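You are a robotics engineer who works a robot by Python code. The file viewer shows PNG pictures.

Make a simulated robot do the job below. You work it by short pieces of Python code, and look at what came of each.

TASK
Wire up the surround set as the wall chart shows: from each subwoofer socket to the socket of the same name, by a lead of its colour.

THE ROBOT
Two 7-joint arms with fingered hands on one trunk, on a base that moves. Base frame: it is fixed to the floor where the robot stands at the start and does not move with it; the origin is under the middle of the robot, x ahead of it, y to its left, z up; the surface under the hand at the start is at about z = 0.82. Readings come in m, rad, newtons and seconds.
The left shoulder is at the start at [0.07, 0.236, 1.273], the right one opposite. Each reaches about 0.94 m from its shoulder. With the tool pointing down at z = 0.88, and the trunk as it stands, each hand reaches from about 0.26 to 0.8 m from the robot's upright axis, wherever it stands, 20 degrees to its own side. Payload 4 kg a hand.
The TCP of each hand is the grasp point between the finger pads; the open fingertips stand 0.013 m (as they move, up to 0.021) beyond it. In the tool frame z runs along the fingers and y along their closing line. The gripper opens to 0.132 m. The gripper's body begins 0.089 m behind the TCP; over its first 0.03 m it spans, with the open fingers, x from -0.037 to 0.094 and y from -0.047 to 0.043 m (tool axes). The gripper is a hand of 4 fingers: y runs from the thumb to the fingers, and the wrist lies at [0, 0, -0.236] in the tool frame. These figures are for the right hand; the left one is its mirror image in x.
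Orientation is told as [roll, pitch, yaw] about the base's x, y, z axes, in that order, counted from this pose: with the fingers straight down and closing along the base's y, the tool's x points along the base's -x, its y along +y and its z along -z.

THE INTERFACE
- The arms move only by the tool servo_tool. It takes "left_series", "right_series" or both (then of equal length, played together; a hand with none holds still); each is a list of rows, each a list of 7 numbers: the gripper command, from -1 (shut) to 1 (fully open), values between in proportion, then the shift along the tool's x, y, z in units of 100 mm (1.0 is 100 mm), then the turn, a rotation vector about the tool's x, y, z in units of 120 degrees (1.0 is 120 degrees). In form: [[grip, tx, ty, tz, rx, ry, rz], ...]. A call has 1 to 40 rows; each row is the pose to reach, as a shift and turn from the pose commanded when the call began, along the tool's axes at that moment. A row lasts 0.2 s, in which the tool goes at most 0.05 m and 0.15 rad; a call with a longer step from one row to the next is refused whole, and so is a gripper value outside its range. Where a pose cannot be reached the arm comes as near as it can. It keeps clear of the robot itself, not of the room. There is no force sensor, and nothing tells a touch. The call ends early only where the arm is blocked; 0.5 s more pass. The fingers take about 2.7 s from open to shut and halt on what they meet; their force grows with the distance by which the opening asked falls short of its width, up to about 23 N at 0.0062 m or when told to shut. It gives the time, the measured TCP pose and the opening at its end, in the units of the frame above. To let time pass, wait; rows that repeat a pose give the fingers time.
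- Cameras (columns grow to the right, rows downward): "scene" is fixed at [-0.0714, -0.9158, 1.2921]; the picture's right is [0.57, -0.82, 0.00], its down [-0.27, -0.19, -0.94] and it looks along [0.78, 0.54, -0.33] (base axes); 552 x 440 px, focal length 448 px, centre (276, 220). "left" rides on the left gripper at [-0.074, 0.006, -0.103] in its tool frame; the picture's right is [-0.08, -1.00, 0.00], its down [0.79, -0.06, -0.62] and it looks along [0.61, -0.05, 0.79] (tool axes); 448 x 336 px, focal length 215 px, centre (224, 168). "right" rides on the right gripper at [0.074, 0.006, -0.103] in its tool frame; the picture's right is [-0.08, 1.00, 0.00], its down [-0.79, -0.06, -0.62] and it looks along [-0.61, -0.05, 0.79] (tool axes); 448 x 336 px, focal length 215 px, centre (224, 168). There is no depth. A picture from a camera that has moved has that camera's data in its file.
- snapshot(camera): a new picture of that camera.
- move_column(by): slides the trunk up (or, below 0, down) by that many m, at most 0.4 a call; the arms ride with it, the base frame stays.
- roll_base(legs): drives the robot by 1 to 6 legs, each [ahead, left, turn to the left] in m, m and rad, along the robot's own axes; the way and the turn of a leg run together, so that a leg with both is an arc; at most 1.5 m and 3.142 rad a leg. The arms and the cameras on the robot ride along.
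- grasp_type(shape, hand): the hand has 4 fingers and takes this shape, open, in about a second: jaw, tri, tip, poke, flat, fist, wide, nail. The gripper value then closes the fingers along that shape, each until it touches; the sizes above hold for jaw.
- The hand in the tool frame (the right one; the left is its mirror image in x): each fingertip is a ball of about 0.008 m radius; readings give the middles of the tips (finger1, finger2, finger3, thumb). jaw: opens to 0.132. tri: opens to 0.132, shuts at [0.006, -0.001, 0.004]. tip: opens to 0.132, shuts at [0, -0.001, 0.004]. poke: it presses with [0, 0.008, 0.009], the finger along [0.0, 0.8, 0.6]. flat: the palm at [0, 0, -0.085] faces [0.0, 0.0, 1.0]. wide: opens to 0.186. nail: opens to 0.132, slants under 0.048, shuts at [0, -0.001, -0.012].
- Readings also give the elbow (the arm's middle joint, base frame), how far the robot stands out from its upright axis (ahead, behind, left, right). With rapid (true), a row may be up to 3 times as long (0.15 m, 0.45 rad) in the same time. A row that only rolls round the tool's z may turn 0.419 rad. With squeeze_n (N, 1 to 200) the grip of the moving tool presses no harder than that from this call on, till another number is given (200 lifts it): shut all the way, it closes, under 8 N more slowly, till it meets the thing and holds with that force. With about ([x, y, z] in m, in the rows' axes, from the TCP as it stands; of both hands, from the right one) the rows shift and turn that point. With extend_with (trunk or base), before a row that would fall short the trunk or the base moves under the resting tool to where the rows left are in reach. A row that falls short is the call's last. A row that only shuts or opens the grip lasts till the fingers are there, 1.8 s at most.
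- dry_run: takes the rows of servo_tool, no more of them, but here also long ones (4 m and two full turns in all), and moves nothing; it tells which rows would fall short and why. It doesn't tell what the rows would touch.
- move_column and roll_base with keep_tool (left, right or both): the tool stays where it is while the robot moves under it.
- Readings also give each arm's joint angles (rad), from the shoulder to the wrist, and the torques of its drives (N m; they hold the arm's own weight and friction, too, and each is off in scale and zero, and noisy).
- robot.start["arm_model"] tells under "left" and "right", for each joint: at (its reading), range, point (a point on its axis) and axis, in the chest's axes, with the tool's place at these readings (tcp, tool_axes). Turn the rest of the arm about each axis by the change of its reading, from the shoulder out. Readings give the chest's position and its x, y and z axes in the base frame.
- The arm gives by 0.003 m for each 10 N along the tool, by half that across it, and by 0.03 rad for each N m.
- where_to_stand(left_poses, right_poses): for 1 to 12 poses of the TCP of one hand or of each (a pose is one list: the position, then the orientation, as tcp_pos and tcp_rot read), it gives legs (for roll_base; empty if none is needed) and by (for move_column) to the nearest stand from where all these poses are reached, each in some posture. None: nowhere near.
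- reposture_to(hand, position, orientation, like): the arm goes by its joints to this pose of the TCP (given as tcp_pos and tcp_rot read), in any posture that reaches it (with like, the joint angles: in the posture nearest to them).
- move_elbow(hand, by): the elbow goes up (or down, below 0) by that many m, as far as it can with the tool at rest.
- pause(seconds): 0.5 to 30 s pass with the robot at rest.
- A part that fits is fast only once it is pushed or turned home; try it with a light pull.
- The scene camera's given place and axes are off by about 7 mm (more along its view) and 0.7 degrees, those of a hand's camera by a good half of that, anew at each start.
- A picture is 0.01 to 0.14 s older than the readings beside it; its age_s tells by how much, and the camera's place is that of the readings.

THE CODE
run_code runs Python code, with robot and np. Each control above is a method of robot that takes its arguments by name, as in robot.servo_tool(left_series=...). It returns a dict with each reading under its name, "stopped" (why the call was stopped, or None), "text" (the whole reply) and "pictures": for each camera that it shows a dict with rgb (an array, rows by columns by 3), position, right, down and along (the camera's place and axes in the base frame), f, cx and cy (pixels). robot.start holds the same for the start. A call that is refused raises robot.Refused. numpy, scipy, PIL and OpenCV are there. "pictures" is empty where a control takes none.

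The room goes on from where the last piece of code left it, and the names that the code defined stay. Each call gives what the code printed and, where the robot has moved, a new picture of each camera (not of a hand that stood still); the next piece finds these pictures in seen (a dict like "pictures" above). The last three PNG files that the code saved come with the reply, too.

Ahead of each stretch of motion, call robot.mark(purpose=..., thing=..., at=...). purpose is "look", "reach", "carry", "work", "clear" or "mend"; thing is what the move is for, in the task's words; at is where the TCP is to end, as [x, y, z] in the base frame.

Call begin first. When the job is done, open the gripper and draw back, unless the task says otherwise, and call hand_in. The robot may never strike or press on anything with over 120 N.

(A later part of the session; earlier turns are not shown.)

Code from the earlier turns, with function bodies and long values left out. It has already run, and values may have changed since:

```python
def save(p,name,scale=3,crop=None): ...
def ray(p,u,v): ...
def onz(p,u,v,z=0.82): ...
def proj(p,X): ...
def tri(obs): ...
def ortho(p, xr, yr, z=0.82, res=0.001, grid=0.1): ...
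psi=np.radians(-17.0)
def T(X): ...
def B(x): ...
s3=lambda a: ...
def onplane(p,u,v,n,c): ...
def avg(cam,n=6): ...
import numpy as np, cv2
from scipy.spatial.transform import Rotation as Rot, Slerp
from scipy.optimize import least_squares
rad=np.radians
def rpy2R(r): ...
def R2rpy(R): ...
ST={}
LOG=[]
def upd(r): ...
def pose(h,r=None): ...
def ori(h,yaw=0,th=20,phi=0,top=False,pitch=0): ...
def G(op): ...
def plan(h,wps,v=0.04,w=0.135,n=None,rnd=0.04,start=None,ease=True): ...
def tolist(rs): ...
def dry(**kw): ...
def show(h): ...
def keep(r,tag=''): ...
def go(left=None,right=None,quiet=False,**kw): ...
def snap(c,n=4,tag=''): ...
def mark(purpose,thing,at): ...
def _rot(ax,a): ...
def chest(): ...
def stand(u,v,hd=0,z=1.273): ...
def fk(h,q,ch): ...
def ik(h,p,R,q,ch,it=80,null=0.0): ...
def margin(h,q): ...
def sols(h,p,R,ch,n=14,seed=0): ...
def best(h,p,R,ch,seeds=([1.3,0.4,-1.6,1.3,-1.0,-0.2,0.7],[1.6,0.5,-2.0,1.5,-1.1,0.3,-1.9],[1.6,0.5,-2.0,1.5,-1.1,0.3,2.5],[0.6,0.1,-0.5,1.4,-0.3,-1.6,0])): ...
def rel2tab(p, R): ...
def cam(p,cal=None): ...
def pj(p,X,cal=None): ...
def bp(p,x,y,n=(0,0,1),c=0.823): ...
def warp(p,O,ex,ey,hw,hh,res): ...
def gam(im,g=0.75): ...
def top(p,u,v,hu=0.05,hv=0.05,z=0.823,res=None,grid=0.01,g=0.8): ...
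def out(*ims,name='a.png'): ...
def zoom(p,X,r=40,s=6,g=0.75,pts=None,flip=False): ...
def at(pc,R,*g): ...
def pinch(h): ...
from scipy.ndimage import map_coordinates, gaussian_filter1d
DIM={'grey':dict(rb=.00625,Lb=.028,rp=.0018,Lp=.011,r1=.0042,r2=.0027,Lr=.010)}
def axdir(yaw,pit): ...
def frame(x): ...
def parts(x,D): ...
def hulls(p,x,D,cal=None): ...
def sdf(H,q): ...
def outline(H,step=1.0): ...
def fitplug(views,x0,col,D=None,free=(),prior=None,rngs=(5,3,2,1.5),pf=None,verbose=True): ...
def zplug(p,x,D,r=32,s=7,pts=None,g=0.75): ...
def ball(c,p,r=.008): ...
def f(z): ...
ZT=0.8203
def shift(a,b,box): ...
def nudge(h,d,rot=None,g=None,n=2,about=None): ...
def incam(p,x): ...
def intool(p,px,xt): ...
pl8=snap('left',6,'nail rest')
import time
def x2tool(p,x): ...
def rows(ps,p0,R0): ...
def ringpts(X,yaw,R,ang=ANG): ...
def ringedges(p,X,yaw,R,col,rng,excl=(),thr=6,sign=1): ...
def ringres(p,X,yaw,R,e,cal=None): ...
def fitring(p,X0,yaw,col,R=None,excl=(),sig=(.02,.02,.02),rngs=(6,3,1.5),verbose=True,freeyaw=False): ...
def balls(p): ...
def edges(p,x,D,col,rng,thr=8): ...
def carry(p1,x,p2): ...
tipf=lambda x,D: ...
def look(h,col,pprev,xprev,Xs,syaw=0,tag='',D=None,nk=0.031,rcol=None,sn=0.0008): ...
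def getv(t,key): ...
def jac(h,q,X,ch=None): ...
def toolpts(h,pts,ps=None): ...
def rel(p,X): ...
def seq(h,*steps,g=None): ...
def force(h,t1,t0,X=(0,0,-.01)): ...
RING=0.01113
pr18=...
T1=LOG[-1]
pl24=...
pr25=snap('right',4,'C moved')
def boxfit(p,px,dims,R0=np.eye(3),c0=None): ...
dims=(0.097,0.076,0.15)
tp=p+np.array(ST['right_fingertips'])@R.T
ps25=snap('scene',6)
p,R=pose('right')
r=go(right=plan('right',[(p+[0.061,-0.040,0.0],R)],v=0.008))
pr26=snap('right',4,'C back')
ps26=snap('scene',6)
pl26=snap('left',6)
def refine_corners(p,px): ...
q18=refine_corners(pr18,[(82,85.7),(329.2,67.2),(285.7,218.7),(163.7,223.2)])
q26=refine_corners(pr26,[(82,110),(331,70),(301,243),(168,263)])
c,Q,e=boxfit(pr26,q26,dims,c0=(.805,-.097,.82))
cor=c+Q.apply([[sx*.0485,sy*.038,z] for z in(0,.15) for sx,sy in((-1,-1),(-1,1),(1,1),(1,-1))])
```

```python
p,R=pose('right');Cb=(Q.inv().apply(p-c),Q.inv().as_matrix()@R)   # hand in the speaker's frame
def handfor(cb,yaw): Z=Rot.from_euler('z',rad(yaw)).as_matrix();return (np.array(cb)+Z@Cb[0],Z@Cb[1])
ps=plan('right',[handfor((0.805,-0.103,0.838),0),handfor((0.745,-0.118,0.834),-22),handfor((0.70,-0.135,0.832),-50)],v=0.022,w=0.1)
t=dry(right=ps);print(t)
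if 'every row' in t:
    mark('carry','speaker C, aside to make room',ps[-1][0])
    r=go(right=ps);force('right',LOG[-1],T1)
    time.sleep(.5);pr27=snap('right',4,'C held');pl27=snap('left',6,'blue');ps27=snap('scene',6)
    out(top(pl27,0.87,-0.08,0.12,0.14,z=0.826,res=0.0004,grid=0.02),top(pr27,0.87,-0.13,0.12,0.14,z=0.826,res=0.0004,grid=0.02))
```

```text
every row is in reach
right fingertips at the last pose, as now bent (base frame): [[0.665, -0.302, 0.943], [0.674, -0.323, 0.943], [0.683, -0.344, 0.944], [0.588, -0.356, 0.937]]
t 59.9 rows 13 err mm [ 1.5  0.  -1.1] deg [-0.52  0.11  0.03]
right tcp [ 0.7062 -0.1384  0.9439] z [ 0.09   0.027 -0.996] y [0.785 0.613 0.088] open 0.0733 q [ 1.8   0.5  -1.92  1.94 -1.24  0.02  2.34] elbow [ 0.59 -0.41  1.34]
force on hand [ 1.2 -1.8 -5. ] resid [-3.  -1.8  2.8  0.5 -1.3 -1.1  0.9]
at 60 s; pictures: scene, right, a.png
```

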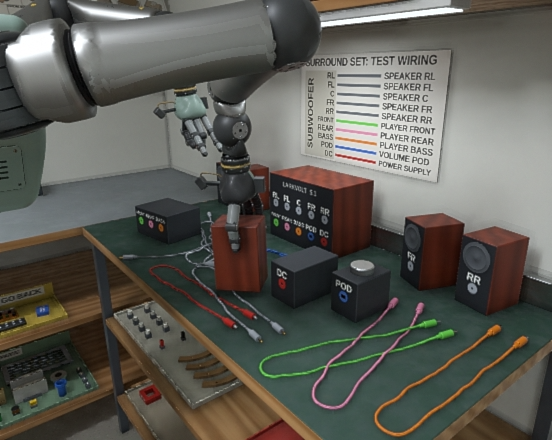

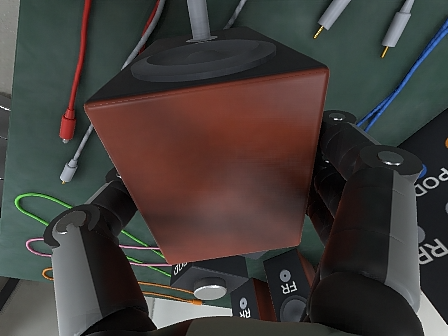

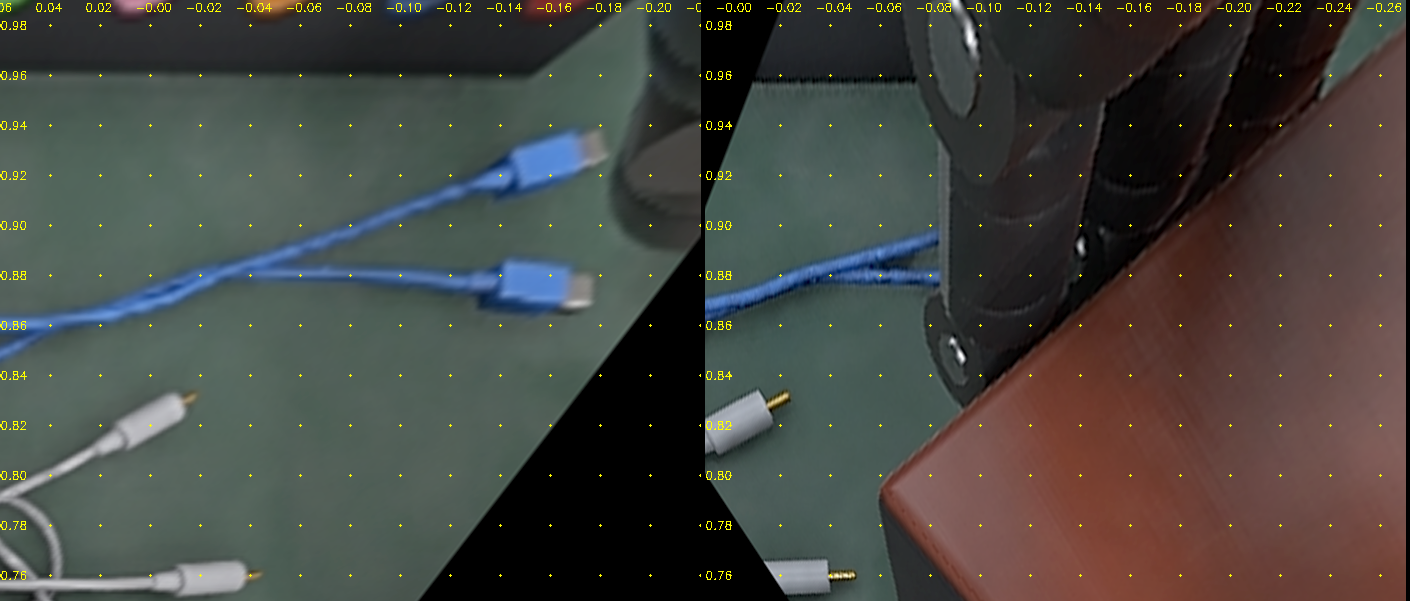

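```python
print(intool(pl8,(83,204.5),-.011),intool(pl8,(377.5,218.8),-.012))
lib6=r'''
BOX={'sub':(1.0425,-0.0265,0.151,0.26,0.189,0),'C':(0.80,-0.097,0.097,0.076,0.15,0),'DC':(0.7975,-0.2435,0.129,0.07,0.084,0),'POD':(0.84,-0.361,0.094,0.068,0.084,0),'knob':(0.84,-0.361,0.05,0.05,0.102,0),
 'FR':(1.064,-0.375,0.097,0.076,0.15,-20),'RR':(1.075,-0.511,0.097,0.076,0.15,-8),'FL':(1.07,0.345,0.097,0.076,0.15,0),'RL':(1.07,0.452,0.097,0.076,0.15,0),'player':(0.732,0.297,0.118,0.145,0.075,11),'wall':(1.20,0,0.1,3,0.6,0)}
def spheres(h,op=0.02,shape='nail'):
    o=op/2;S=[(0,-.005,-.12,.038,'palm'),(.025,.028,-.098,.014,'palm'),(-.025,.028,-.098,.014,'palm'),(.018,-.03,-.102,.017,'palm'),(-.018,-.03,-.102,.017,'palm'),(0,0,-.16,.036,'wrist'),(0,0,-.2,.03,'wrist'),(0,0,-.24,.042,'wrist'),
      (-.04,0,-.12,.014,'housing'),(-.04,0,-.135,.014,'housing'),(.078,.006,-.106,.018,'cam'),(.05,.006,-.11,.007,'cam')]
    def chain(pts,r,nm):
        for a,b in zip(pts[:-1],pts[1:]):
            for f in (0,.33,.67): S.append(tuple(np.array(a)*(1-f)+np.array(b)*f)+(r,nm))
        S.append(tuple(pts[-1])+(r,nm))
    if shape=='nail':
        chain([(0,o+.0055,-.012),(0,o+.026,-.022)],.008,'tip');chain([(0,o+.026,-.022),(0,.7*o+.039,-.05),(0,.032,-.09)],.0105,'finger')
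        chain([(0,-o-.011,-.0125),(0,-o-.03,-.023)],.009,'tip');chain([(0,-o-.03,-.023),(0,-.7*o-.045,-.052),(0,-.033,-.09)],.0115,'thumb')
        for x in(-.023,.023): chain([(x,.035,-.09),(x,.082,-.035)],.0095,'spare');chain([(x,.082,-.035),(x,.101,-.011)],.008,'spare')
    else:
        chain([(0,-o-.009,.004),(0,-.9*o-.021,-.016),(0,-.6*o-.04,-.045),(0,-.033,-.09)],.0105,'thumb')
        for x in(-.023,0,.023): chain([(x,o+.007,.005),(x,.9*o+.019,-.014),(x,.6*o+.033,-.043),(x,.032,-.09)],.0095,'finger')
    P=np.array([s[:3] for s in S],float)
    if h=='left': P[:,0]*=-1
    return P,np.array([s[3] for s in S]),[s[4] for s in S]
def boxd(b,P):
    u,v,a,w,hh,yw=b;c,s=np.cos(rad(yw)),np.sin(rad(yw));d=P-[u,v,ZT+hh/2];q=np.abs(np.stack([d[:,0]*c+d[:,1]*s,-d[:,0]*s+d[:,1]*c,d[:,2]],1))-[a/2,w/2,hh/2]
    return np.linalg.norm(np.maximum(q,0),axis=1)+np.minimum(q.max(1),0)
def clear(h,ps,shape='nail',skip=(),lim=0.015,op=None):
    res={}
    for i,x in enumerate(ps):
        p,R=x[:2];g=x[2] if len(x)>2 else -1
        P,r,nm=spheres(h,op if op is not None else (g+1)*.066,shape);Pw=p+P@R.T
        ds={k:boxd(b,Pw)-r for k,b in BOX.items() if k not in skip};ds['bench']=Pw[:,2]-ZT-r
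        ds['shelf']=np.hypot(np.maximum(0.85-Pw[:,0],0),np.maximum(1.36-Pw[:,2],0))-r
        for k,d in ds.items():
            for j in np.where(d<lim)[0]:
                if (k,nm[j]) not in res or d[j]<res[k,nm[j]][0]: res[k,nm[j]]=(d[j],i)
    print(h,len(ps),'rows; near:',', '.join('%s-%s %.0fmm@%d'%(k[0],k[1],v[0]*1e3,v[1]) for k,v in sorted(res.items(),key=lambda x:x[1][0])))
'''
open('lib6.py','w').write(lib6);exec(lib6)
BOX['C']=(0.70,-0.135,0.097,0.076,0.162,-50)
DIM['blue']=dict(hw=.008,hh=.0048,Lb=.026,pw=.006,ph=.0023,Lp=.009,r1=.0039,r2=.003,Lr=.010)
Rg=ori('left',-94,2)
ps=plan('left',[at((0.85,0.08,0.96),ori('left',-55,5),G(.021)),at((0.884,0.0,0.872),ori('left',-92,3),G(.021)),at((0.884,-0.10,0.862),Rg,G(.021)),at((0.881,-0.131,0.856),Rg,G(.021))])
clear('left',ps);t=dry(left=ps);print(t)
if 'every row' in t:
    mark('reach','blue lead, first plug',(0.879,-0.133,0.818))
    r=go(left=ps);print(r['left_joint torques']);time.sleep(.5);pl28=snap('left',4,'over P2')
    xb,Db=fitplug([pl28],[0.876,-0.166,0.8252,rad(-94),0,0],'blue',prior=[.02,.02,.0003,.3,.002,.002],free=('hw','Lb','hh'))
    out(zplug(pl28,xb,Db,32,9),top(pl28,0.90,-0.14,0.05,0.06,z=0.826))
```

```text
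[-0.011   0.053  -0.0481] [-0.012  -0.0607 -0.0483]
left 17 rows; near: C-spare 8mm@16
left hand would fall short: row 15, 16, 17 (row 15: joint 3 at its end (1 is at the shoulder); short by 0.037 m and 0.017 rad; the last pose is in reach with the trunk moved by -0.1 m; with extend_with the robot looks for a place from which the rows are in reach)
left fingertips at the last pose, as now bent (base frame): [[0.711, -0.32, 0.856], [0.781, -0.372, 0.855], [0.694, -0.363, 0.857], [0.818, -0.387, 0.857]]
at 60 s; pictures: scene
```

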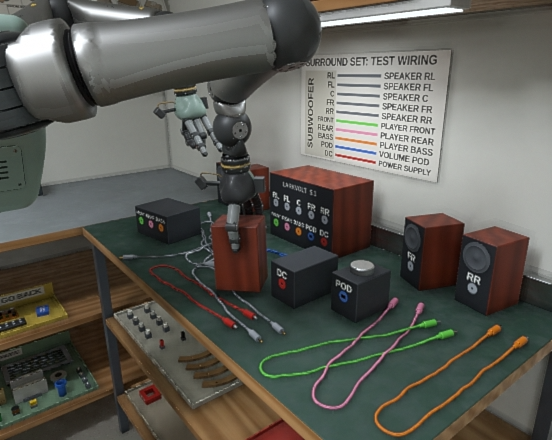

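```python
def scan(tasks,stands):
    print(' '*24,' '.join('%6s'%t[0] for t in tasks))
    for s in stands:
        ch=stand(*s);print('%5.2f %5.2f %4d %5.2f   '%s,' '.join('%6.2f'%best(h,p,R,ch,seeds=([1.3,0.4,-1.6,1.3,-1.0,-0.2,0.7],[1.6,0.5,-2.0,1.5,-1.1,0.3,-1.5],[1.6,0.5,-2.0,1.5,-1.1,0.3,2.5]))[0] for nm,h,p,R in tasks))
tasks=[('P2','left',(0.879,-0.133,0.818),ori('left',-94,2)),('sPOD','left',(0.945,-0.077,0.85),ori('left',0,6)),('PODbox','left',(0.77,-0.361,0.85),ori('left',0,3)),('g4','left',(0.81,0.02,0.818),ori('left',-60,2)),('FR_L','left',(0.995,-0.35,0.85),ori('left',-20,8,25)),('FR_R','right',(0.995,-0.35,0.85),ori('right',-20,8,-20)),
 ('Chold','right',*pose('right')),('Cback','right',*handfor((0.79,-0.097,0.82),0)),('PODst','right',(0.86,-0.361,0.88),ori('right',0,0,-10)),('FRst','right',(1.06,-0.375,0.95),ori('right',-20,35)),('FRstL','left',(1.06,-0.375,0.975),ori('left',-30,45,30)),('orR','right',(0.95,-0.58,0.818),ori('right',2,2)),('orL','left',(0.95,-0.56,0.818),ori('left',2,2)),('pinkR','right',(0.91,-0.45,0.818),ori('right',18,2))]
scan(tasks,[(0.23,v,hd,z) for v in(-0.15,-0.25,-0.33) for hd in(0,-15) for z in(1.15,1.22)])
```

```text
P2   sPOD PODbox     g4   FR_L   FR_R  Chold  Cback  PODst   FRst  FRstL    orR    orL  pinkR
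 0.23 -0.15    0  1.15      0.23   0.24  -0.27   0.25  -0.84   0.35   0.25   0.30   0.24   0.25  -0.20  -0.18  -2.38   0.18
 0.23 -0.15    0  1.22      0.23   0.26  -0.35   0.27  -0.90   0.40   0.26   0.30   0.27   0.34  -0.27  -0.19  -3.52   0.21
 0.23 -0.15  -15  1.15      0.23   0.20   0.24   0.18  -0.17  -0.12   0.27   0.00   0.27   0.15   0.59  -0.71  -2.15  -0.11
 0.23 -0.15  -15  1.22      0.26   0.23   0.23   0.23  -0.28  -0.21   0.26   0.00   0.28   0.13   0.58  -0.80  -2.17  -0.18
 0.23 -0.25    0  1.15      0.23   0.19   0.19   0.21  -0.51   0.36   0.23   0.10   0.28   0.25   0.29   0.13  -1.69   0.20
 0.23 -0.25    0  1.22      0.24   0.21   0.18   0.25  -0.55   0.42   0.22   0.11   0.30   0.40   0.26   0.05  -1.78   0.22
 0.23 -0.25  -15  1.15      0.21   0.18   0.27   0.11   0.29  -0.16  -0.02  -0.79   0.25  -0.22   0.69  -0.54  -0.88  -0.07
 0.23 -0.25  -15  1.22      0.24   0.22   0.27   0.20   0.20  -0.29  -0.03  -0.80   0.24  -0.37   0.77  -0.63  -1.21  -0.18
 0.23 -0.33    0  1.15      0.22   0.18   0.28   0.18  -0.27   0.38   0.06  -0.46   0.30   0.26   0.52   0.24  -1.20   0.20
 0.23 -0.33    0  1.22      0.24   0.21   0.27   0.23  -0.37   0.33   0.06  -0.51   0.30   0.28   0.50   0.17  -1.25   0.22
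 0.23 -0.33  -15  1.15      0.17   0.15   0.26   0.05   0.43  -0.24  -0.78  -1.24   0.06  -0.74   0.67  -0.52  -0.53  -0.11
 0.23 -0.33  -15  1.22      0.23   0.21   0.27   0.18   0.45  -0.55  -0.57  -1.55   0.04  -0.75   0.76  -0.57  -0.90  -0.18
at 60 s; pictures: none, as the robot has not moved
```

```python
def basepose():
    x,y,hd=ST['robot x, y, heading'];t=T(np.array([x,y,0.]));return t[0],t[1],np.degrees(hd-psi)
def drive(u,v,hd,**kw):
    u0,v0,h0=basepose();dth=rad(hd-h0);d=Rot.from_euler('z',-rad(h0)-dth/2).apply([u-u0,v-v0,0])/np.sinc(dth/2/np.pi)
    r=upd(robot.roll_base(legs=[[float(d[0]),float(d[1]),float(dth)]],**kw));LOG.append(r['text']);print('base',np.round(basepose(),3),r['stopped'],'t',ST['time']);return r
def column(z,**kw):
    r=upd(robot.move_column(by=float(z-ST['chest position'][2]),**kw));LOG.append(r['text']);print('chest z',ST['chest position'][2],r['stopped']);return r
scan([t for t in tasks if t[0] in('P2','sPOD','PODbox','Chold','Cback','PODst','g4')],[(0.225,-0.19,-6,1.21),(0.225,-0.18,-8,1.21),(0.225,-0.21,-4,1.21)])
print(basepose())
```

```text
P2   sPOD PODbox     g4  Chold  Cback  PODst
 0.23 -0.19   -6  1.21      0.24   0.21   0.14   0.24   0.25   0.12   0.28
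 0.23 -0.18   -8  1.21      0.25   0.22   0.16   0.24   0.25   0.10   0.28
 0.23 -0.21   -4  1.21      0.24   0.21   0.15   0.24   0.24   0.12   0.28
(np.float64(0.20513756541764264), np.float64(-0.03411420898280349), np.float64(0.8998859568238674))
at 60 s; pictures: none, as the robot has not moved
```

```python
mark('reach','blue lead, first plug',(0.879,-0.133,0.818))
r=drive(0.222,-0.20,-6,keep_tool='both');r=column(1.21,keep_tool='both');show('left');show('right')
ps=plan('left',[at((0.85,0.08,0.96),ori('left',-55,5),G(.021)),at((0.884,0.0,0.872),ori('left',-92,3),G(.021)),at((0.884,-0.10,0.862),Rg,G(.021)),at((0.881,-0.131,0.856),Rg,G(.021))])
clear('left',ps);t=dry(left=ps);print(t)
if 'every row' in t and abs(pose('right')[0][0]-0.706)<0.005:
    r=go(left=ps);print(r['left_joint torques']);time.sleep(.5);pl28=snap('left',4,'over P2')
    xb,Db=fitplug([pl28],[0.876,-0.166,0.8252,rad(-94),0,0],'blue',prior=[.02,.02,.0003,.3,.002,.002],free=('hw','Lb','hh'))
    out(zplug(pl28,xb,Db,32,9),top(pl28,0.90,-0.14,0.05,0.06,z=0.826))
```

```text
base [ 0.223 -0.202 -6.09 ] None t 64.0
chest z 1.2117 None
left tcp [0.7822 0.1895 1.0786] z [ 0.143 -0.009 -0.99 ] y [-0.085 -0.996 -0.003] open 0.0219 q [ 2.59  1.04 -2.41  1.73 -1.47  0.38  0.54] elbow [0.47 0.3  1.36]
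right tcp [ 0.7054 -0.1368  0.944 ] z [ 0.091  0.033 -0.995] y [0.785 0.613 0.092] open 0.0733 q [ 1.85 -0.08 -1.75  1.57 -1.33  0.19  2.46] elbow [ 0.61 -0.42  1.3 ]
left 17 rows; near: C-spare 8mm@16
every row is in reach
left fingertips at the last pose, as now bent (base frame): [[0.714, -0.324, 0.857], [0.784, -0.376, 0.856], [0.698, -0.367, 0.858], [0.822, -0.39, 0.858]]
t 70.2 rows 17 err mm [3.3 0.4 1.2] deg [-0.3  -0.04 -0.07]
left tcp [ 0.8818 -0.1308  0.845 ] z [-0.002 -0.04  -0.999] y [-0.997  0.071 -0.001] open 0.0215 q [ 1.75  0.26 -2.12  1.17 -1.12  0.37 -0.59] elbow [0.66 0.05 1.26]
[23.29, 1.21, 5.66, -4.8, 0.17, 0.07, 0.21]
plug front [ 0.8752 -0.1676  0.8252] yaw,pitch [-96.4  -0.   -0. ] sd mm [0.14 1.01 0.3 ] [0.3 0.1 0.1] n [96] mad [0.18] {'hw': np.float64(7.58), 'Lb': np.float64(26.41), 'hh': np.float64(4.75)}
at 70 s; pictures: scene, left, a.png
```

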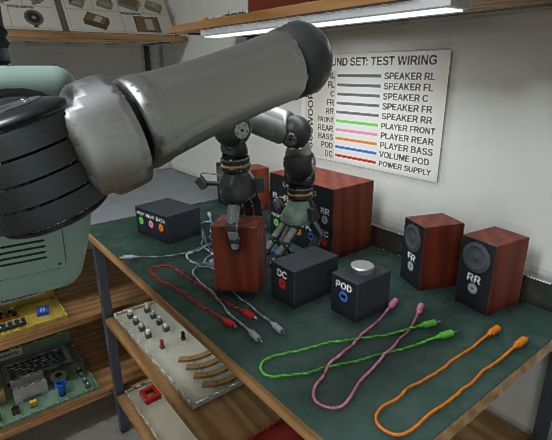

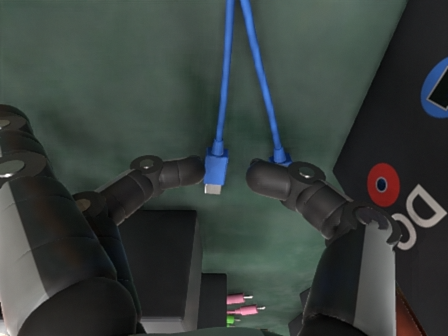

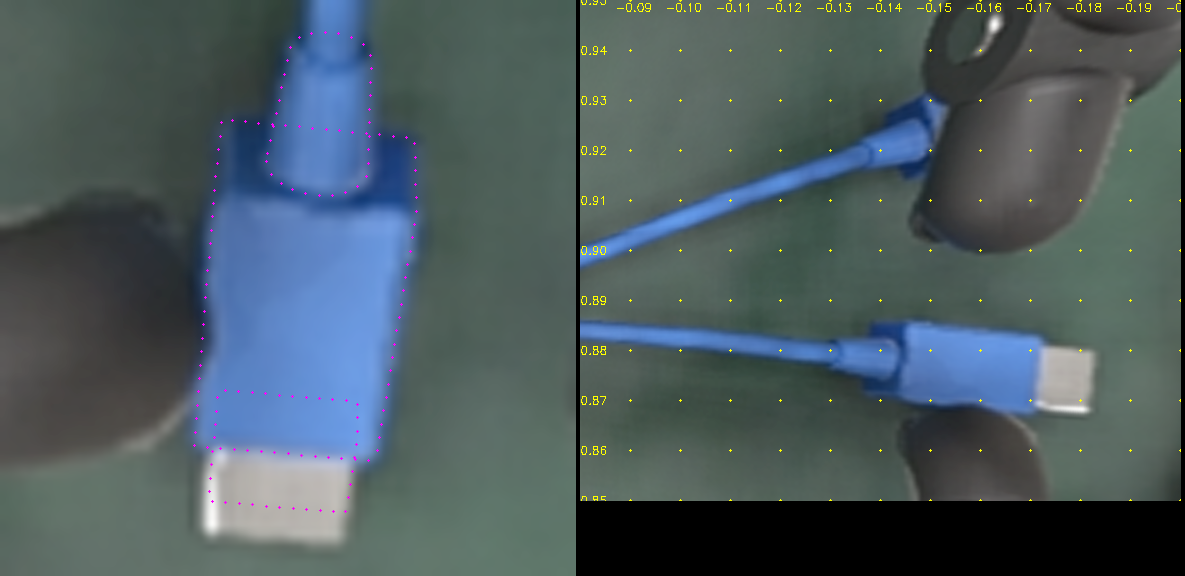

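```python
DIM['blue']=dict(hw=.0076,hh=.0047,Lb=.0264,pw=.0061,ph=.0023,Lp=.012,r1=.0039,r2=.003,Lr=.010)
NK=dict(grey=0.0318,blue=0.0342)
def pick(h,x,col,th=2,lift=0.024,z=0.8288,op=0.02):
    a=axdir(x[3],0);gp=np.array(x[:3])-a*NK[col];gp[2]=z;Rg=ori(h,np.degrees(x[3]),th)
    ps=plan(h,[at(gp+[0,0,0.014],Rg,G(op)),at(gp,Rg,G(op))],v=0.012,rnd=0.006)
    clear(h,ps[-1:],lim=0.006)
    ps+=[(ps[-1][0],Rg,-1.0)]
    go(**{h:ps},squeeze_n=5,quiet=True);time.sleep(.6);pa=snap(h,2,'closed')
    print('closed',ST[h+'_opening'],ST[h+'_fingertips'],pinch(h))
    return pa
pa=pick('left',xb,'blue')
xa,_=fitplug([pa],xb,'blue',prior=[.004,.004,.002,.1,.05,.05],rngs=(4,2,1.5))
mark('carry','blue lead, plug for the subwoofer',(0.91,-0.077,0.85))
r=go(left=nudge('left',(0,0,0.024),n=3));print(r['left_fingertips'])
time.sleep(.5);pl29=snap('left',4,'P2 lifted')
out(zplug(pa,xa,DIM['blue'],36,8),zplug(pl29,carry(pa,xa,pl29),DIM['blue'],36,8))
```

```text
left 1 rows; near: bench-spare -2mm@0, bench-tip -0mm@0, C-spare 6mm@0
closed 0.002 [[-0.0234, 0.1037, -0.0119], [-0.001, 0.0075, -0.0101], [0.0228, 0.1004, -0.0103], [0.0002, -0.0119, -0.012]] [ 0.8754 -0.1334  0.8294]
plug front [ 0.8711 -0.1722  0.8236] yaw,pitch [-99.4  -0.3  -0.5] sd mm [0.15 1.36 1.03] [0.7 2.6 1.4] n [68] mad [0.16] {}
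t 73.3 rows 3 err mm [ 2.  -1.3  0.1] deg [ 0.01  0.11 -0.  ]
left tcp [ 0.8748 -0.1348  0.8413] z [-0.007 -0.03  -1.   ] y [-0.994  0.111  0.004] open 0.0019 q [ 1.75  0.26 -2.12  1.19 -1.13  0.36 -0.61] elbow [0.66 0.05 1.25]
[[-0.0232, 0.0855, 0.0003], [-0.0003, 0.0073, -0.0115], [0.023, 0.0914, -0.0028], [0.0001, -0.0117, -0.013]]
at 73 s; pictures: scene, left, a.png
```

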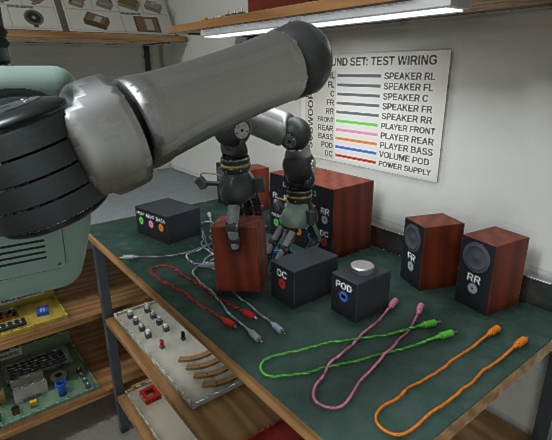

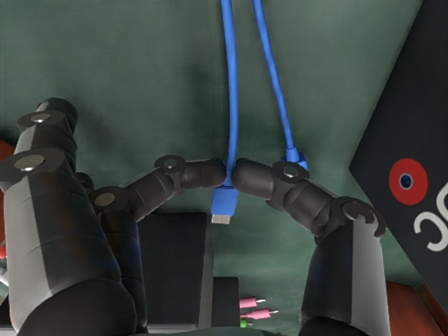

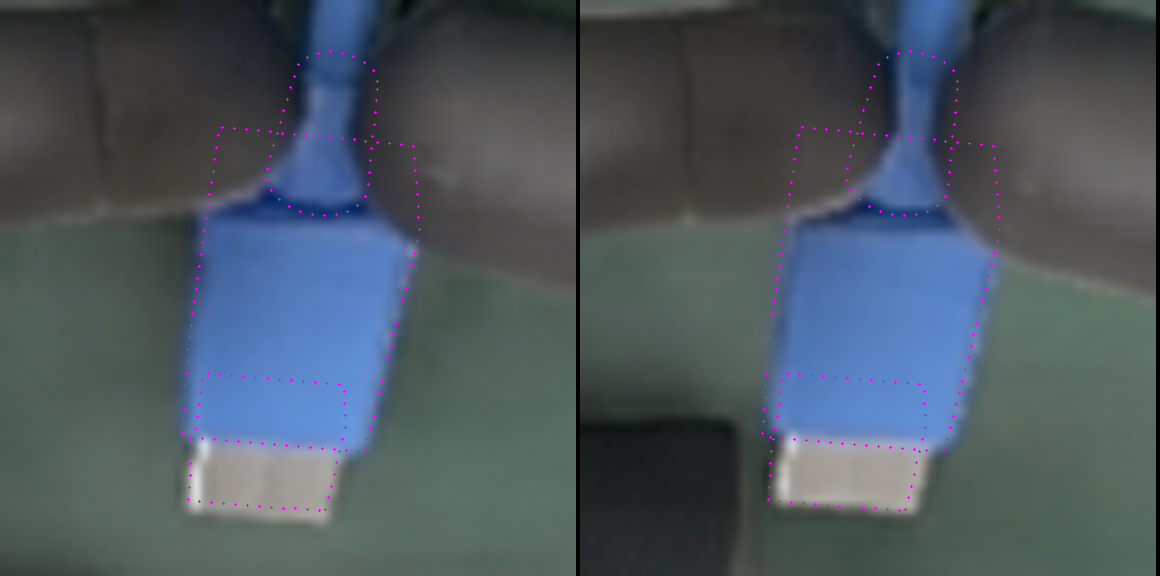

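```python
Db=DIM['blue']
x29,_=fitplug([pl29],carry(pa,xa,pl29),'blue',prior=[.002,.002,.002,.1,.05,.05],rngs=(3,2,1.5))
ps=plan('left',[at((0.878,-0.10,0.866),ori('left',-75,2)),at((0.885,-0.08,0.868),ori('left',-25,3)),at((0.902,-0.077,0.866),ori('left',2,4))])
clear('left',ps,op=0.003);t=dry(left=ps);print(t[:200])
if 'every row' in t:
    r=go(left=ps,squeeze_n=12);T0=LOG[-1];print(r['left_fingertips'],r['left_joint torques'])
    pl30,x30,Xs30=look('left','blue',pl29,x29,np.array([0.966,-0.077,0.864]),nk=.034)
    out(zplug(pl30,x30,Db,44,7,pts=ringpts(Xs30,0,RING)))
```

```text
plug front [ 0.8725 -0.173   0.8461] yaw,pitch [-98.4  -1.1  -0.6] sd mm [0.17 1.32 0.93] [0.8 2.7 1.5] n [52] mad [0.2] {}
left 15 rows; near: C-spare 5mm@0
every row is in reach
left fingertips at the last pose, as now bent (base frame): [[0.795, -0.417, 0.852], [0.836, -0.346, 0.865], [0.837, -0.433, 0.859], [0.841, -0.327, 0.867]]
t 76.8 rows 15 err mm [ 0.1 -0.3  1.3] deg [-0.04 -0.41  0.01]
left tcp [ 0.9031 -0.0798  0.8551] z [ 0.077  0.002 -0.997] y [ 0.035 -0.999  0.001] open 0.0009 q [ 1.68  0.39 -1.94  1.18 -1.26  0.15  0.94] elbow [0.66 0.09 1.24]
[[-0.024, 0.0802, 0.0016], [-0.0003, 0.0073, -0.0115], [0.023, 0.0806, 0.0017], [0.0001, -0.0117, -0.013]] [22.86, -0.01, 6.22, -3.58, 0.42, 0.05, 0.21]
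plug front [ 0.9401 -0.077   0.8604] yaw,pitch [-0.5 -0.6 -3. ] sd mm [0.72 0.11 0.58] [0.6 1.7 1.3] n [46] mad [0.07] {}
ring [ 0.9621 -0.0792  0.8659] yaw -0.0 sd mm [0.56 0.06 0.31] n 58 mad 0.05
tip-socket mm (along,left,up) [-10.    2.1  -5.6] yaw err -0.5
at 77 s; pictures: scene, left, a.png
```

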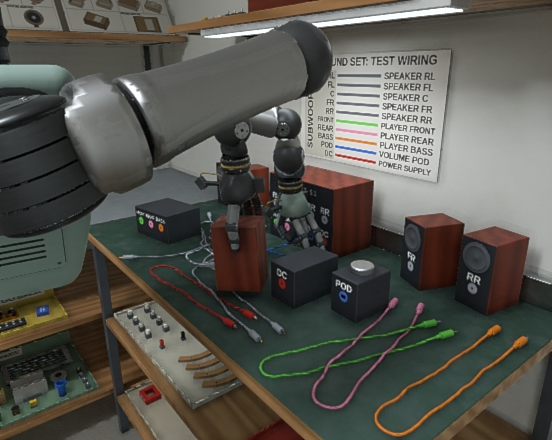

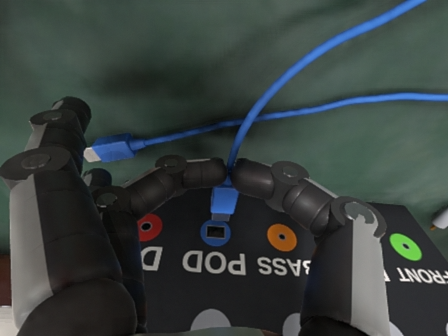

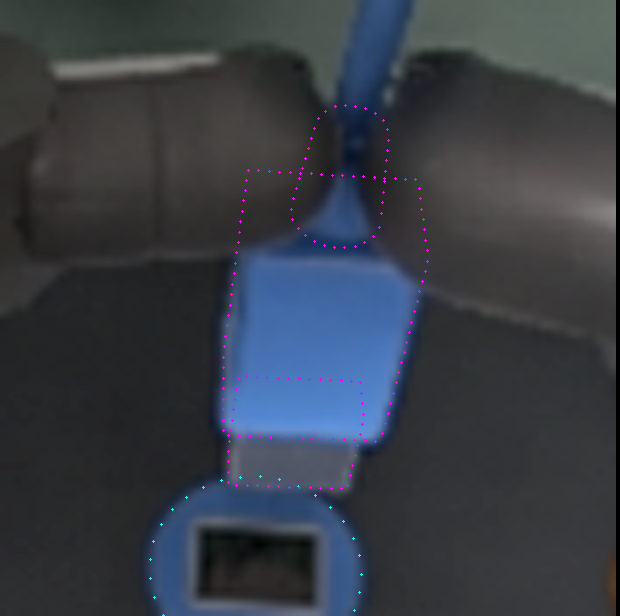

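```python
X1=bp(pl30,96,153,c=0.825);print(X1)
x1,_=fitplug([pl30],[X1[0],X1[1],0.825,rad(-80),0,0],'blue',prior=[.02,.02,.0003,.3,.002,.002])
hole=np.array([bp(pl30,*q,(1,0,0),Xs30[0]) for q in ((207.7,226.2),(224.9,226.7),(224.7,237.3),(207.6,236.6))]);print((hole-Xs30)*1e3)
out(zplug(pl30,x1,Db,32,10,g=.8),zoom(pl30,Xs30,22,14,.6))
```

```text
[ 0.9322 -0.1731  0.825 ]
plug front [ 0.9366 -0.1752  0.825 ] yaw,pitch [-72.6   0.    0. ] sd mm [0.3  0.29 0.3 ] [0.7 0.1 0.1] n [55] mad [0.21] {}
[[ 0.     -5.7058 -3.9918]
 [ 0.      7.2158 -4.5913]
 [ 0.      7.0984  4.1493]
 [ 0.     -5.2495  4.4932]]
at 77 s; pictures: a.png
```

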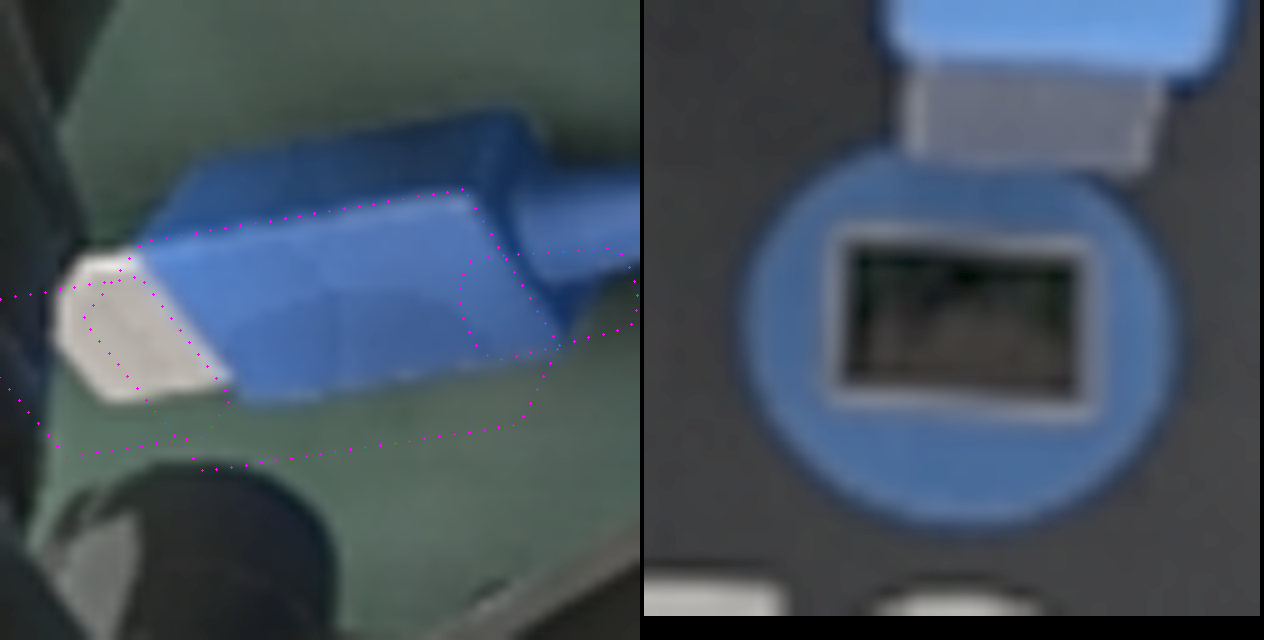

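```python
c=pj(pl30,x1[:3]-axdir(x1[3],0)*Db['Lb']/2);x0,y0=int(c[0]-32),int(c[1]-32)
px=lambda a,b:((a+.5)/10-.5+x0,(b+.5)/10-.5+y0)
obs={'tFn':(138,251),'tFf':(248,407),'tRn':(470,191),'tRf':(562,347),'bFn':(197,160),'bRn':(522,111),'pBf':(232,380),'pTf':(103,403),'pBn':(143,268),'pTn':(48,293)}
def f(z):
    x=np.r_[z[:2],ZT+z[4],z[2],0,0];a,l,w=frame(x);hw,hh,Lb,pw,ph,Lp=z[3:];c=x[:3]
    P={'tFn':c-hw*l+hh*w,'tFf':c+hw*l+hh*w,'tRn':c-hw*l+hh*w-Lb*a,'tRf':c+hw*l+hh*w-Lb*a,'bFn':c-hw*l-hh*w,'bRn':c-hw*l-hh*w-Lb*a,'pTf':c+pw*l+ph*w+Lp*a}
    r=[pj(pl30,P[k])-px(*obs[k]) for k in P]
    return np.r_[np.concatenate(r),(pw-.006)/.0003,(ph-.004)/.002]
so=least_squares(f,[.93,-.17,rad(-73),.0076,.0055,.0264,.006,.004,.01],x_scale=.001);print(so.x[:2],np.degrees(so.x[2]),so.x[3:]*1e3,so.fun.round(1))
for hh in(.0047,.0057):
    fitplug([pl28],[0.8752,-0.1676,ZT+hh,rad(-96),0,0],'blue',dict(Db,hh=hh),prior=[.02,.02,.0002,.3,.002,.002],free=('hw','Lb'))
```

```text
[ 0.9282 -0.169 ] -72.23738469541111 [ 7.0557  5.2549 25.4806  6.0026  4.0807 11.9723] [-0.4 -0.1  0.1 -0.6 -0.1  0.2  0.4  0.3  0.3  0.4 -0.2 -0.3 -0.  -0.   0.   0. ]
plug front [ 0.8752 -0.1679  0.825 ] yaw,pitch [-96.4  -0.   -0. ] sd mm [0.13 0.51 0.2 ] [0.3 0.1 0.1] n [97] mad [0.18] {'hw': np.float64(7.59), 'Lb': np.float64(26.54)}
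plug front [ 0.8753 -0.1658  0.826 ] yaw,pitch [-96.5  -0.    0. ] sd mm [0.13 0.43 0.2 ] [0.3 0.1 0.1] n [96] mad [0.2] {'hw': np.float64(7.48), 'Lb': np.float64(24.54)}
at 77 s; pictures: none, as the robot has not moved
```

```python
DIM['blue']=Db=dict(hw=.0075,hh=.0054,Lb=.025,pw=.006,ph=.004,Lp=.0105,r1=.0039,r2=.003,Lr=.010)
xa2,_=fitplug([pa],xa+[0,0.003,0.002,0,0,0],'blue',prior=[.004,.004,.0004,.1,.01,.01],rngs=(4,2,1.5))
x29,_=fitplug([pl29],carry(pa,xa2,pl29),'blue',prior=[.001,.001,.001,.1,.05,.05],rngs=(3,2,1.5))
xc=carry(pl29,x29,pl30);neck=xc[:3]-axdir(*xc[3:5])*.034
x30,_=fitplug([pl30],xc,'blue',prior=[.003,.003,.003,.12,.12,.1],pf=lambda x:(x[:3]-axdir(*x[3:5])*.034-neck)/.0008,rngs=(4,2,1.5))
Xs30,_=fitring(pl30,Xs30,0,'blue',excl=hulls(pl30,x30,Db),freeyaw=True)
e=tipf(x30,Db)-Xs30;print(e*1e3)
mark('work','blue lead into socket POD of the subwoofer',pose('left')[0]-e+[0.0105,0,0])
d=-e+[-0.0035,0,0]
r=go(left=seq('left',d*[.3,.7,.7],d*[.7,1,1],d));force('left',LOG[-1],T0,(.04,0,-.01))
pl31,x31,Xs31=look('left','blue',pl30,x30,Xs30,nk=.034)
out(zplug(pl31,x31,Db,36,8,pts=ringpts(Xs31,0,RING)),zoom(pl31,Xs31,20,14,.6))
```

```text
plug front [ 0.8714 -0.169   0.8253] yaw,pitch [-98.6  -0.3  -0.3] sd mm [0.11 0.58 0.37] [0.5 0.6 0.5] n [66] mad [0.2] {}
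plug front [ 0.8727 -0.17    0.8475] yaw,pitch [-98.2  -0.9   0.4] sd mm [0.13 0.75 0.59] [0.8 2.7 1.1] n [52] mad [0.17] {}
plug front [ 0.9371 -0.0773  0.8615] yaw,pitch [-0.5 -0.5 -1.5] sd mm [0.71 0.1  0.58] [0.6 1.7 1.1] n [47] mad [0.07] {}
ring [ 0.9617 -0.0793  0.8662] yaw -0.6 sd mm [0.57 0.06 0.32] n 58 mad 0.05
[-14.0483   1.9271  -4.7133]
t 78.1 rows 3 err mm [-2.2  0.9 -1.5] deg [-0.12  0.17 -0.01]
left tcp [ 0.9114 -0.0808  0.8583] z [ 0.074 -0.    -0.997] y [ 0.035 -0.999  0.003] open 0.0009 q [ 1.68  0.36 -1.94  1.11 -1.26  0.18  0.91] elbow [0.66 0.09 1.24]
force on hand [ 0.6 -0.5 -2.1] resid [-0.1 -0.1  0.1 -0.8 -0.1  0.3 -0.4]
plug front [ 0.9473 -0.0777  0.8657] yaw,pitch [-0.5 -0.9 -1.1] sd mm [0.69 0.11 0.6 ] [0.6 1.7 1.3] n [53] mad [0.12] {}
ring [ 0.9617 -0.0785  0.8664] yaw -0.0 sd mm [0.6  0.07 0.36] n 50 mad 0.05
tip-socket mm (along,left,up) [-3.9  0.7 -0.9] yaw err -0.5
at 78 s; pictures: scene, left, a.png
```

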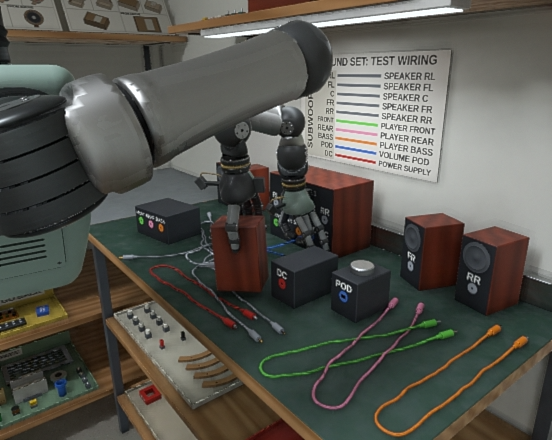

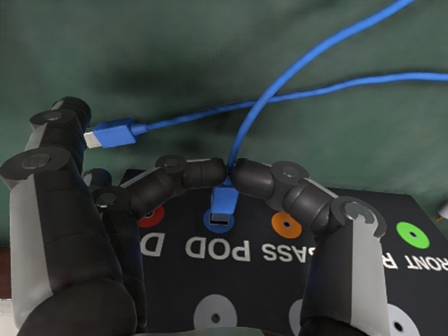

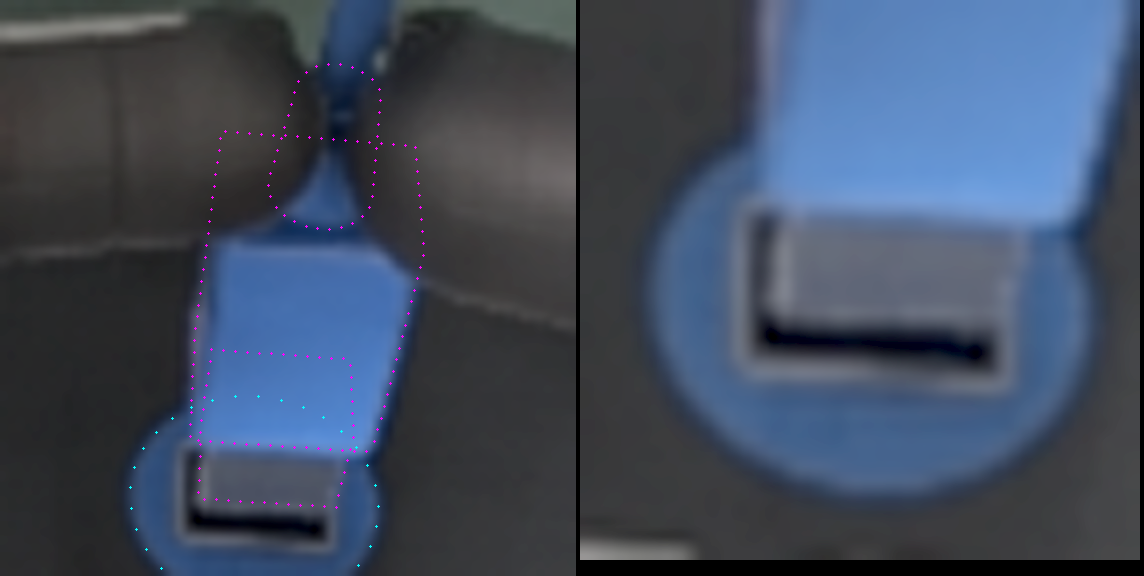

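```python
T0=LOG[-1]
r=go(left=seq('left',(.001,-.0008,.0009),(.004,-.0008,.0009),(.008,-.0008,.0009)));force('left',LOG[-1],T0,(.04,0,-.01));force('left',LOG[-1],T0,(.05,0,-.11))
pl32,x32,Xs32=look('left','blue',pl31,x31,Xs31,nk=.034)
out(zplug(pl32,x32,Db,36,8,pts=ringpts(Xs32,0,RING)),zoom(pl32,Xs32,20,14,.6))
```

```text
t 79.2 rows 3 err mm [-0.6 -0.1  0. ] deg [-0.    0.11 -0.  ]
left tcp [ 0.9188 -0.0816  0.8592] z [ 0.072 -0.    -0.997] y [ 0.035 -0.999  0.003] open 0.0009 q [ 1.68  0.34 -1.95  1.05 -1.26  0.2   0.88] elbow [0.66 0.08 1.23]
force on hand [-4.6  0.1  2. ] resid [ 0.9 -0.2 -1.6 -1.5  0.2  1.1 -0.7]
force on hand [-7.3  0.1  2.3] resid [ 0.8 -0.7 -1.4 -0.4 -0.1  0.3 -0.7]
plug front [ 0.9538 -0.0787  0.8638] yaw,pitch [ 0.6 -3.3  2.1] sd mm [0.66 0.41 0.77] [0.6 1.9 3.8] n [46] mad [0.1] {}
ring [ 0.9608 -0.0796  0.8653] yaw -0.0 sd mm [0.64 0.07 0.41] n 47 mad 0.07
tip-socket mm (along,left,up) [ 3.5  1.  -2.1] yaw err 0.6
at 79 s; pictures: scene, left, a.png
```

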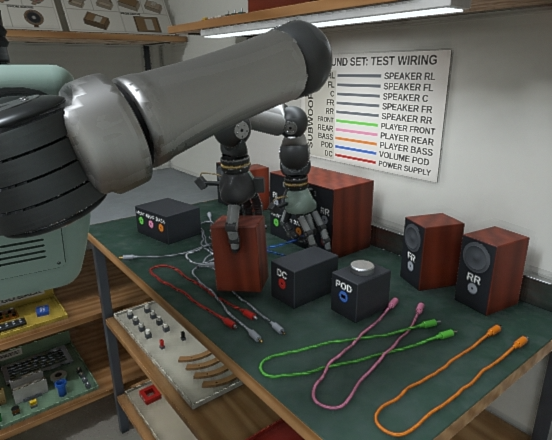

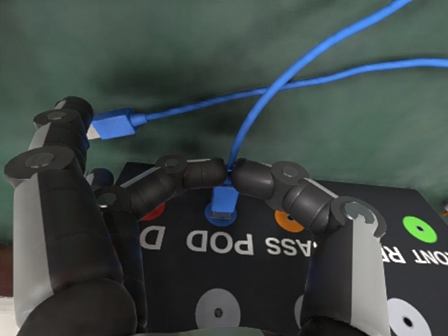

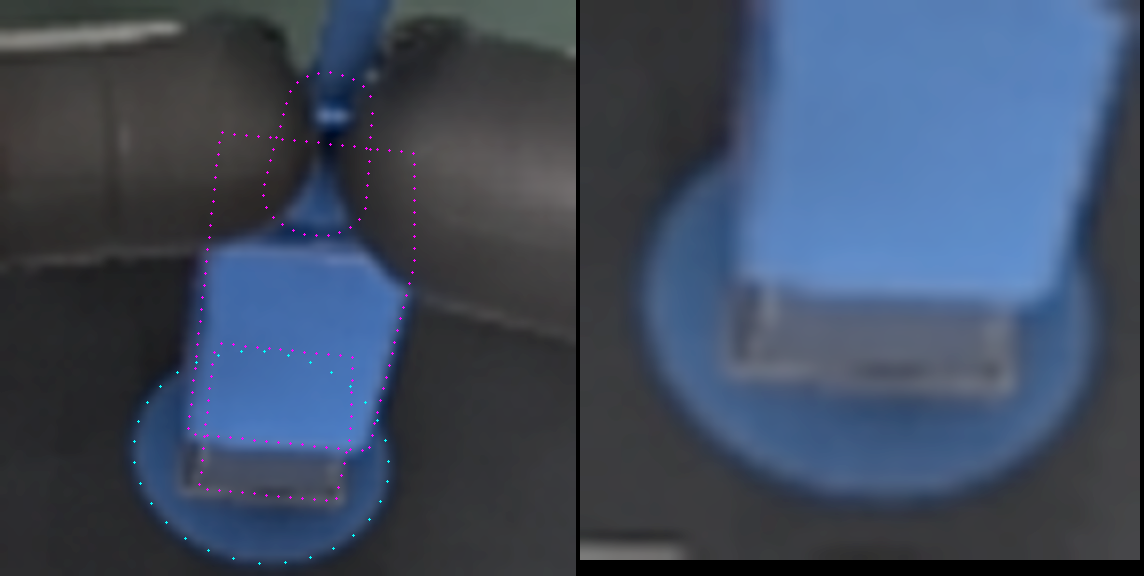

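```python
r=go(left=seq('left',(.003,0,0),(.007,0,0)),squeeze_n=20);force('left',LOG[-1],T0,(.04,0,-.01));force('left',LOG[-1],T0,(.05,0,-.11))
pl33,x33,Xs33=look('left','blue',pl32,x32,Xs32,nk=.034)
out(zplug(pl33,x33,Db,36,8,pts=ringpts(Xs33,0,RING)),zoom(pl33,Xs33,20,14,.6))
```

```text
t 80.2 rows 2 err mm [-3.5  0.1  1.4] deg [0.11 0.   0.01]
left tcp [ 0.9223 -0.0815  0.8606] z [ 0.072  0.002 -0.997] y [ 0.035 -0.999  0.001] open 0.0 q [ 1.68  0.32 -1.96  1.01 -1.26  0.22  0.86] elbow [0.66 0.07 1.23]
force on hand [-9.8  0.2  2. ] resid [ 0.7 -0.4 -1.6 -2.   0.2  1.4 -0.5]
force on hand [-15.2   0.1   2.3] resid [ 0.6 -1.3 -1.3  0.2 -0.2 -0.6 -0.3]
plug front [ 0.9602 -0.0779  0.8634] yaw,pitch [ 1.  -3.8  1.7] sd mm [0.67 0.3  0.63] [0.7 1.8 2.8] n [48] mad [0.19] {}
ring [ 0.9625 -0.0789  0.8658] yaw -0.0 sd mm [0.59 0.07 0.4 ] n 48 mad 0.07
tip-socket mm (along,left,up) [ 8.2  1.2 -3.1] yaw err 1.0
at 81 s; pictures: scene, left, a.png
```

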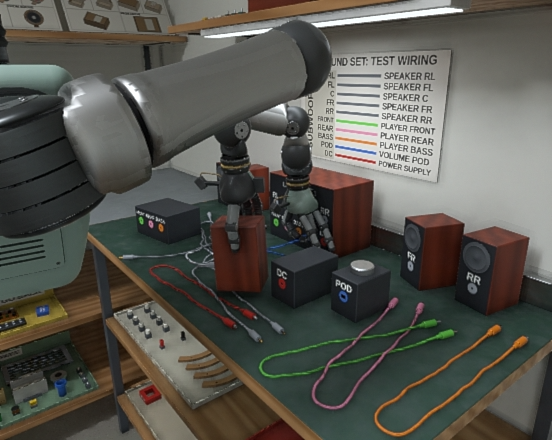

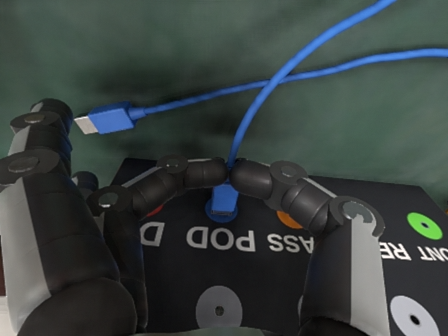

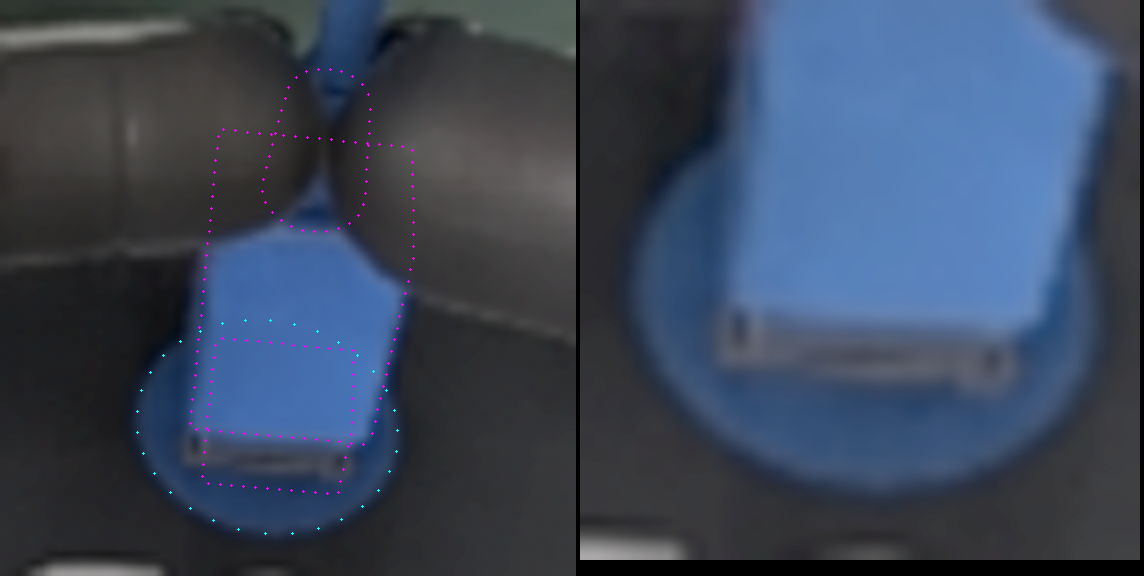

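```python
def depthfit(p,Xs,syaw,col,d0):
    "insertion depth with the plug held on the socket's axis"
    D=DIM[col];a=axdir(syaw,0);l=np.array([-a[1],a[0],0]);x0=np.r_[Xs+a*(d0-D['Lp']),syaw,0,0][:6 if 'hw' in D else 5]
    x,_=fitplug([p],x0,col,prior=[.01,.01,.01,.06,.06,.04][:len(x0)],pf=lambda x:np.array([(x[:3]-Xs)@l,x[2]-Xs[2]])/.0003,rngs=(3,2,1.5),verbose=False)
    d=(tipf(x,D)-Xs)@a;print('depth mm %.1f of %.1f'%(d*1e3,D['Lp']*1e3),'yaw,pitch',np.degrees(x[3:5]-[syaw,0]).round(1));return x,d
depthfit(pl33,Xs33,0,'blue',.006)
r=go(left=seq('left',(.003,0,0),(.006,0,0)));force('left',LOG[-1],T0,(.04,0,-.01));force('left',LOG[-1],T0,(.05,0,-.11))
pl34,x34,Xs34=look('left','blue',pl33,x33,Xs33,nk=.034);x34,dd=depthfit(pl34,Xs34,0,'blue',.009)
out(zplug(pl34,x34,Db,36,8,pts=ringpts(Xs34,0,RING)),zoom(pl34,Xs34,20,14,.6))
```

```text
depth mm 5.8 of 10.5 yaw,pitch [-0.2  1.2]
t 81.6 rows 2 err mm [ 2.  -0.5 -2. ] deg [-0.06 -0.   -0.29]
left tcp [ 0.9303 -0.082   0.8586] z [ 0.072  0.    -0.997] y [ 0.03  -1.     0.002] open 0.0 q [ 1.67  0.3  -1.97  0.97 -1.26  0.23  0.83] elbow [0.66 0.06 1.23]
force on hand [-12.1  -0.2   1.3] resid [ 0.8 -0.  -1.9 -2.3  0.6  2.   0.8]
force on hand [-18.8  -0.4   1.8] resid [ 0.7 -1.4 -1.5  0.5  0.  -0.4  0.8]
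plug front [ 0.9662 -0.079   0.8625] yaw,pitch [ 1.7 -3.9  0.6] sd mm [0.67 0.28 0.62] [0.6 1.7 2.2] n [47] mad [0.18] {}
ring [ 0.963  -0.0797  0.8656] yaw -0.0 sd mm [0.55 0.07 0.39] n 33 mad 0.05
tip-socket mm (along,left,up) [13.7  1.  -3.8] yaw err 1.7
depth mm 9.1 of 10.5 yaw,pitch [1.  0.4]
at 82 s; pictures: scene, left, a.png
```

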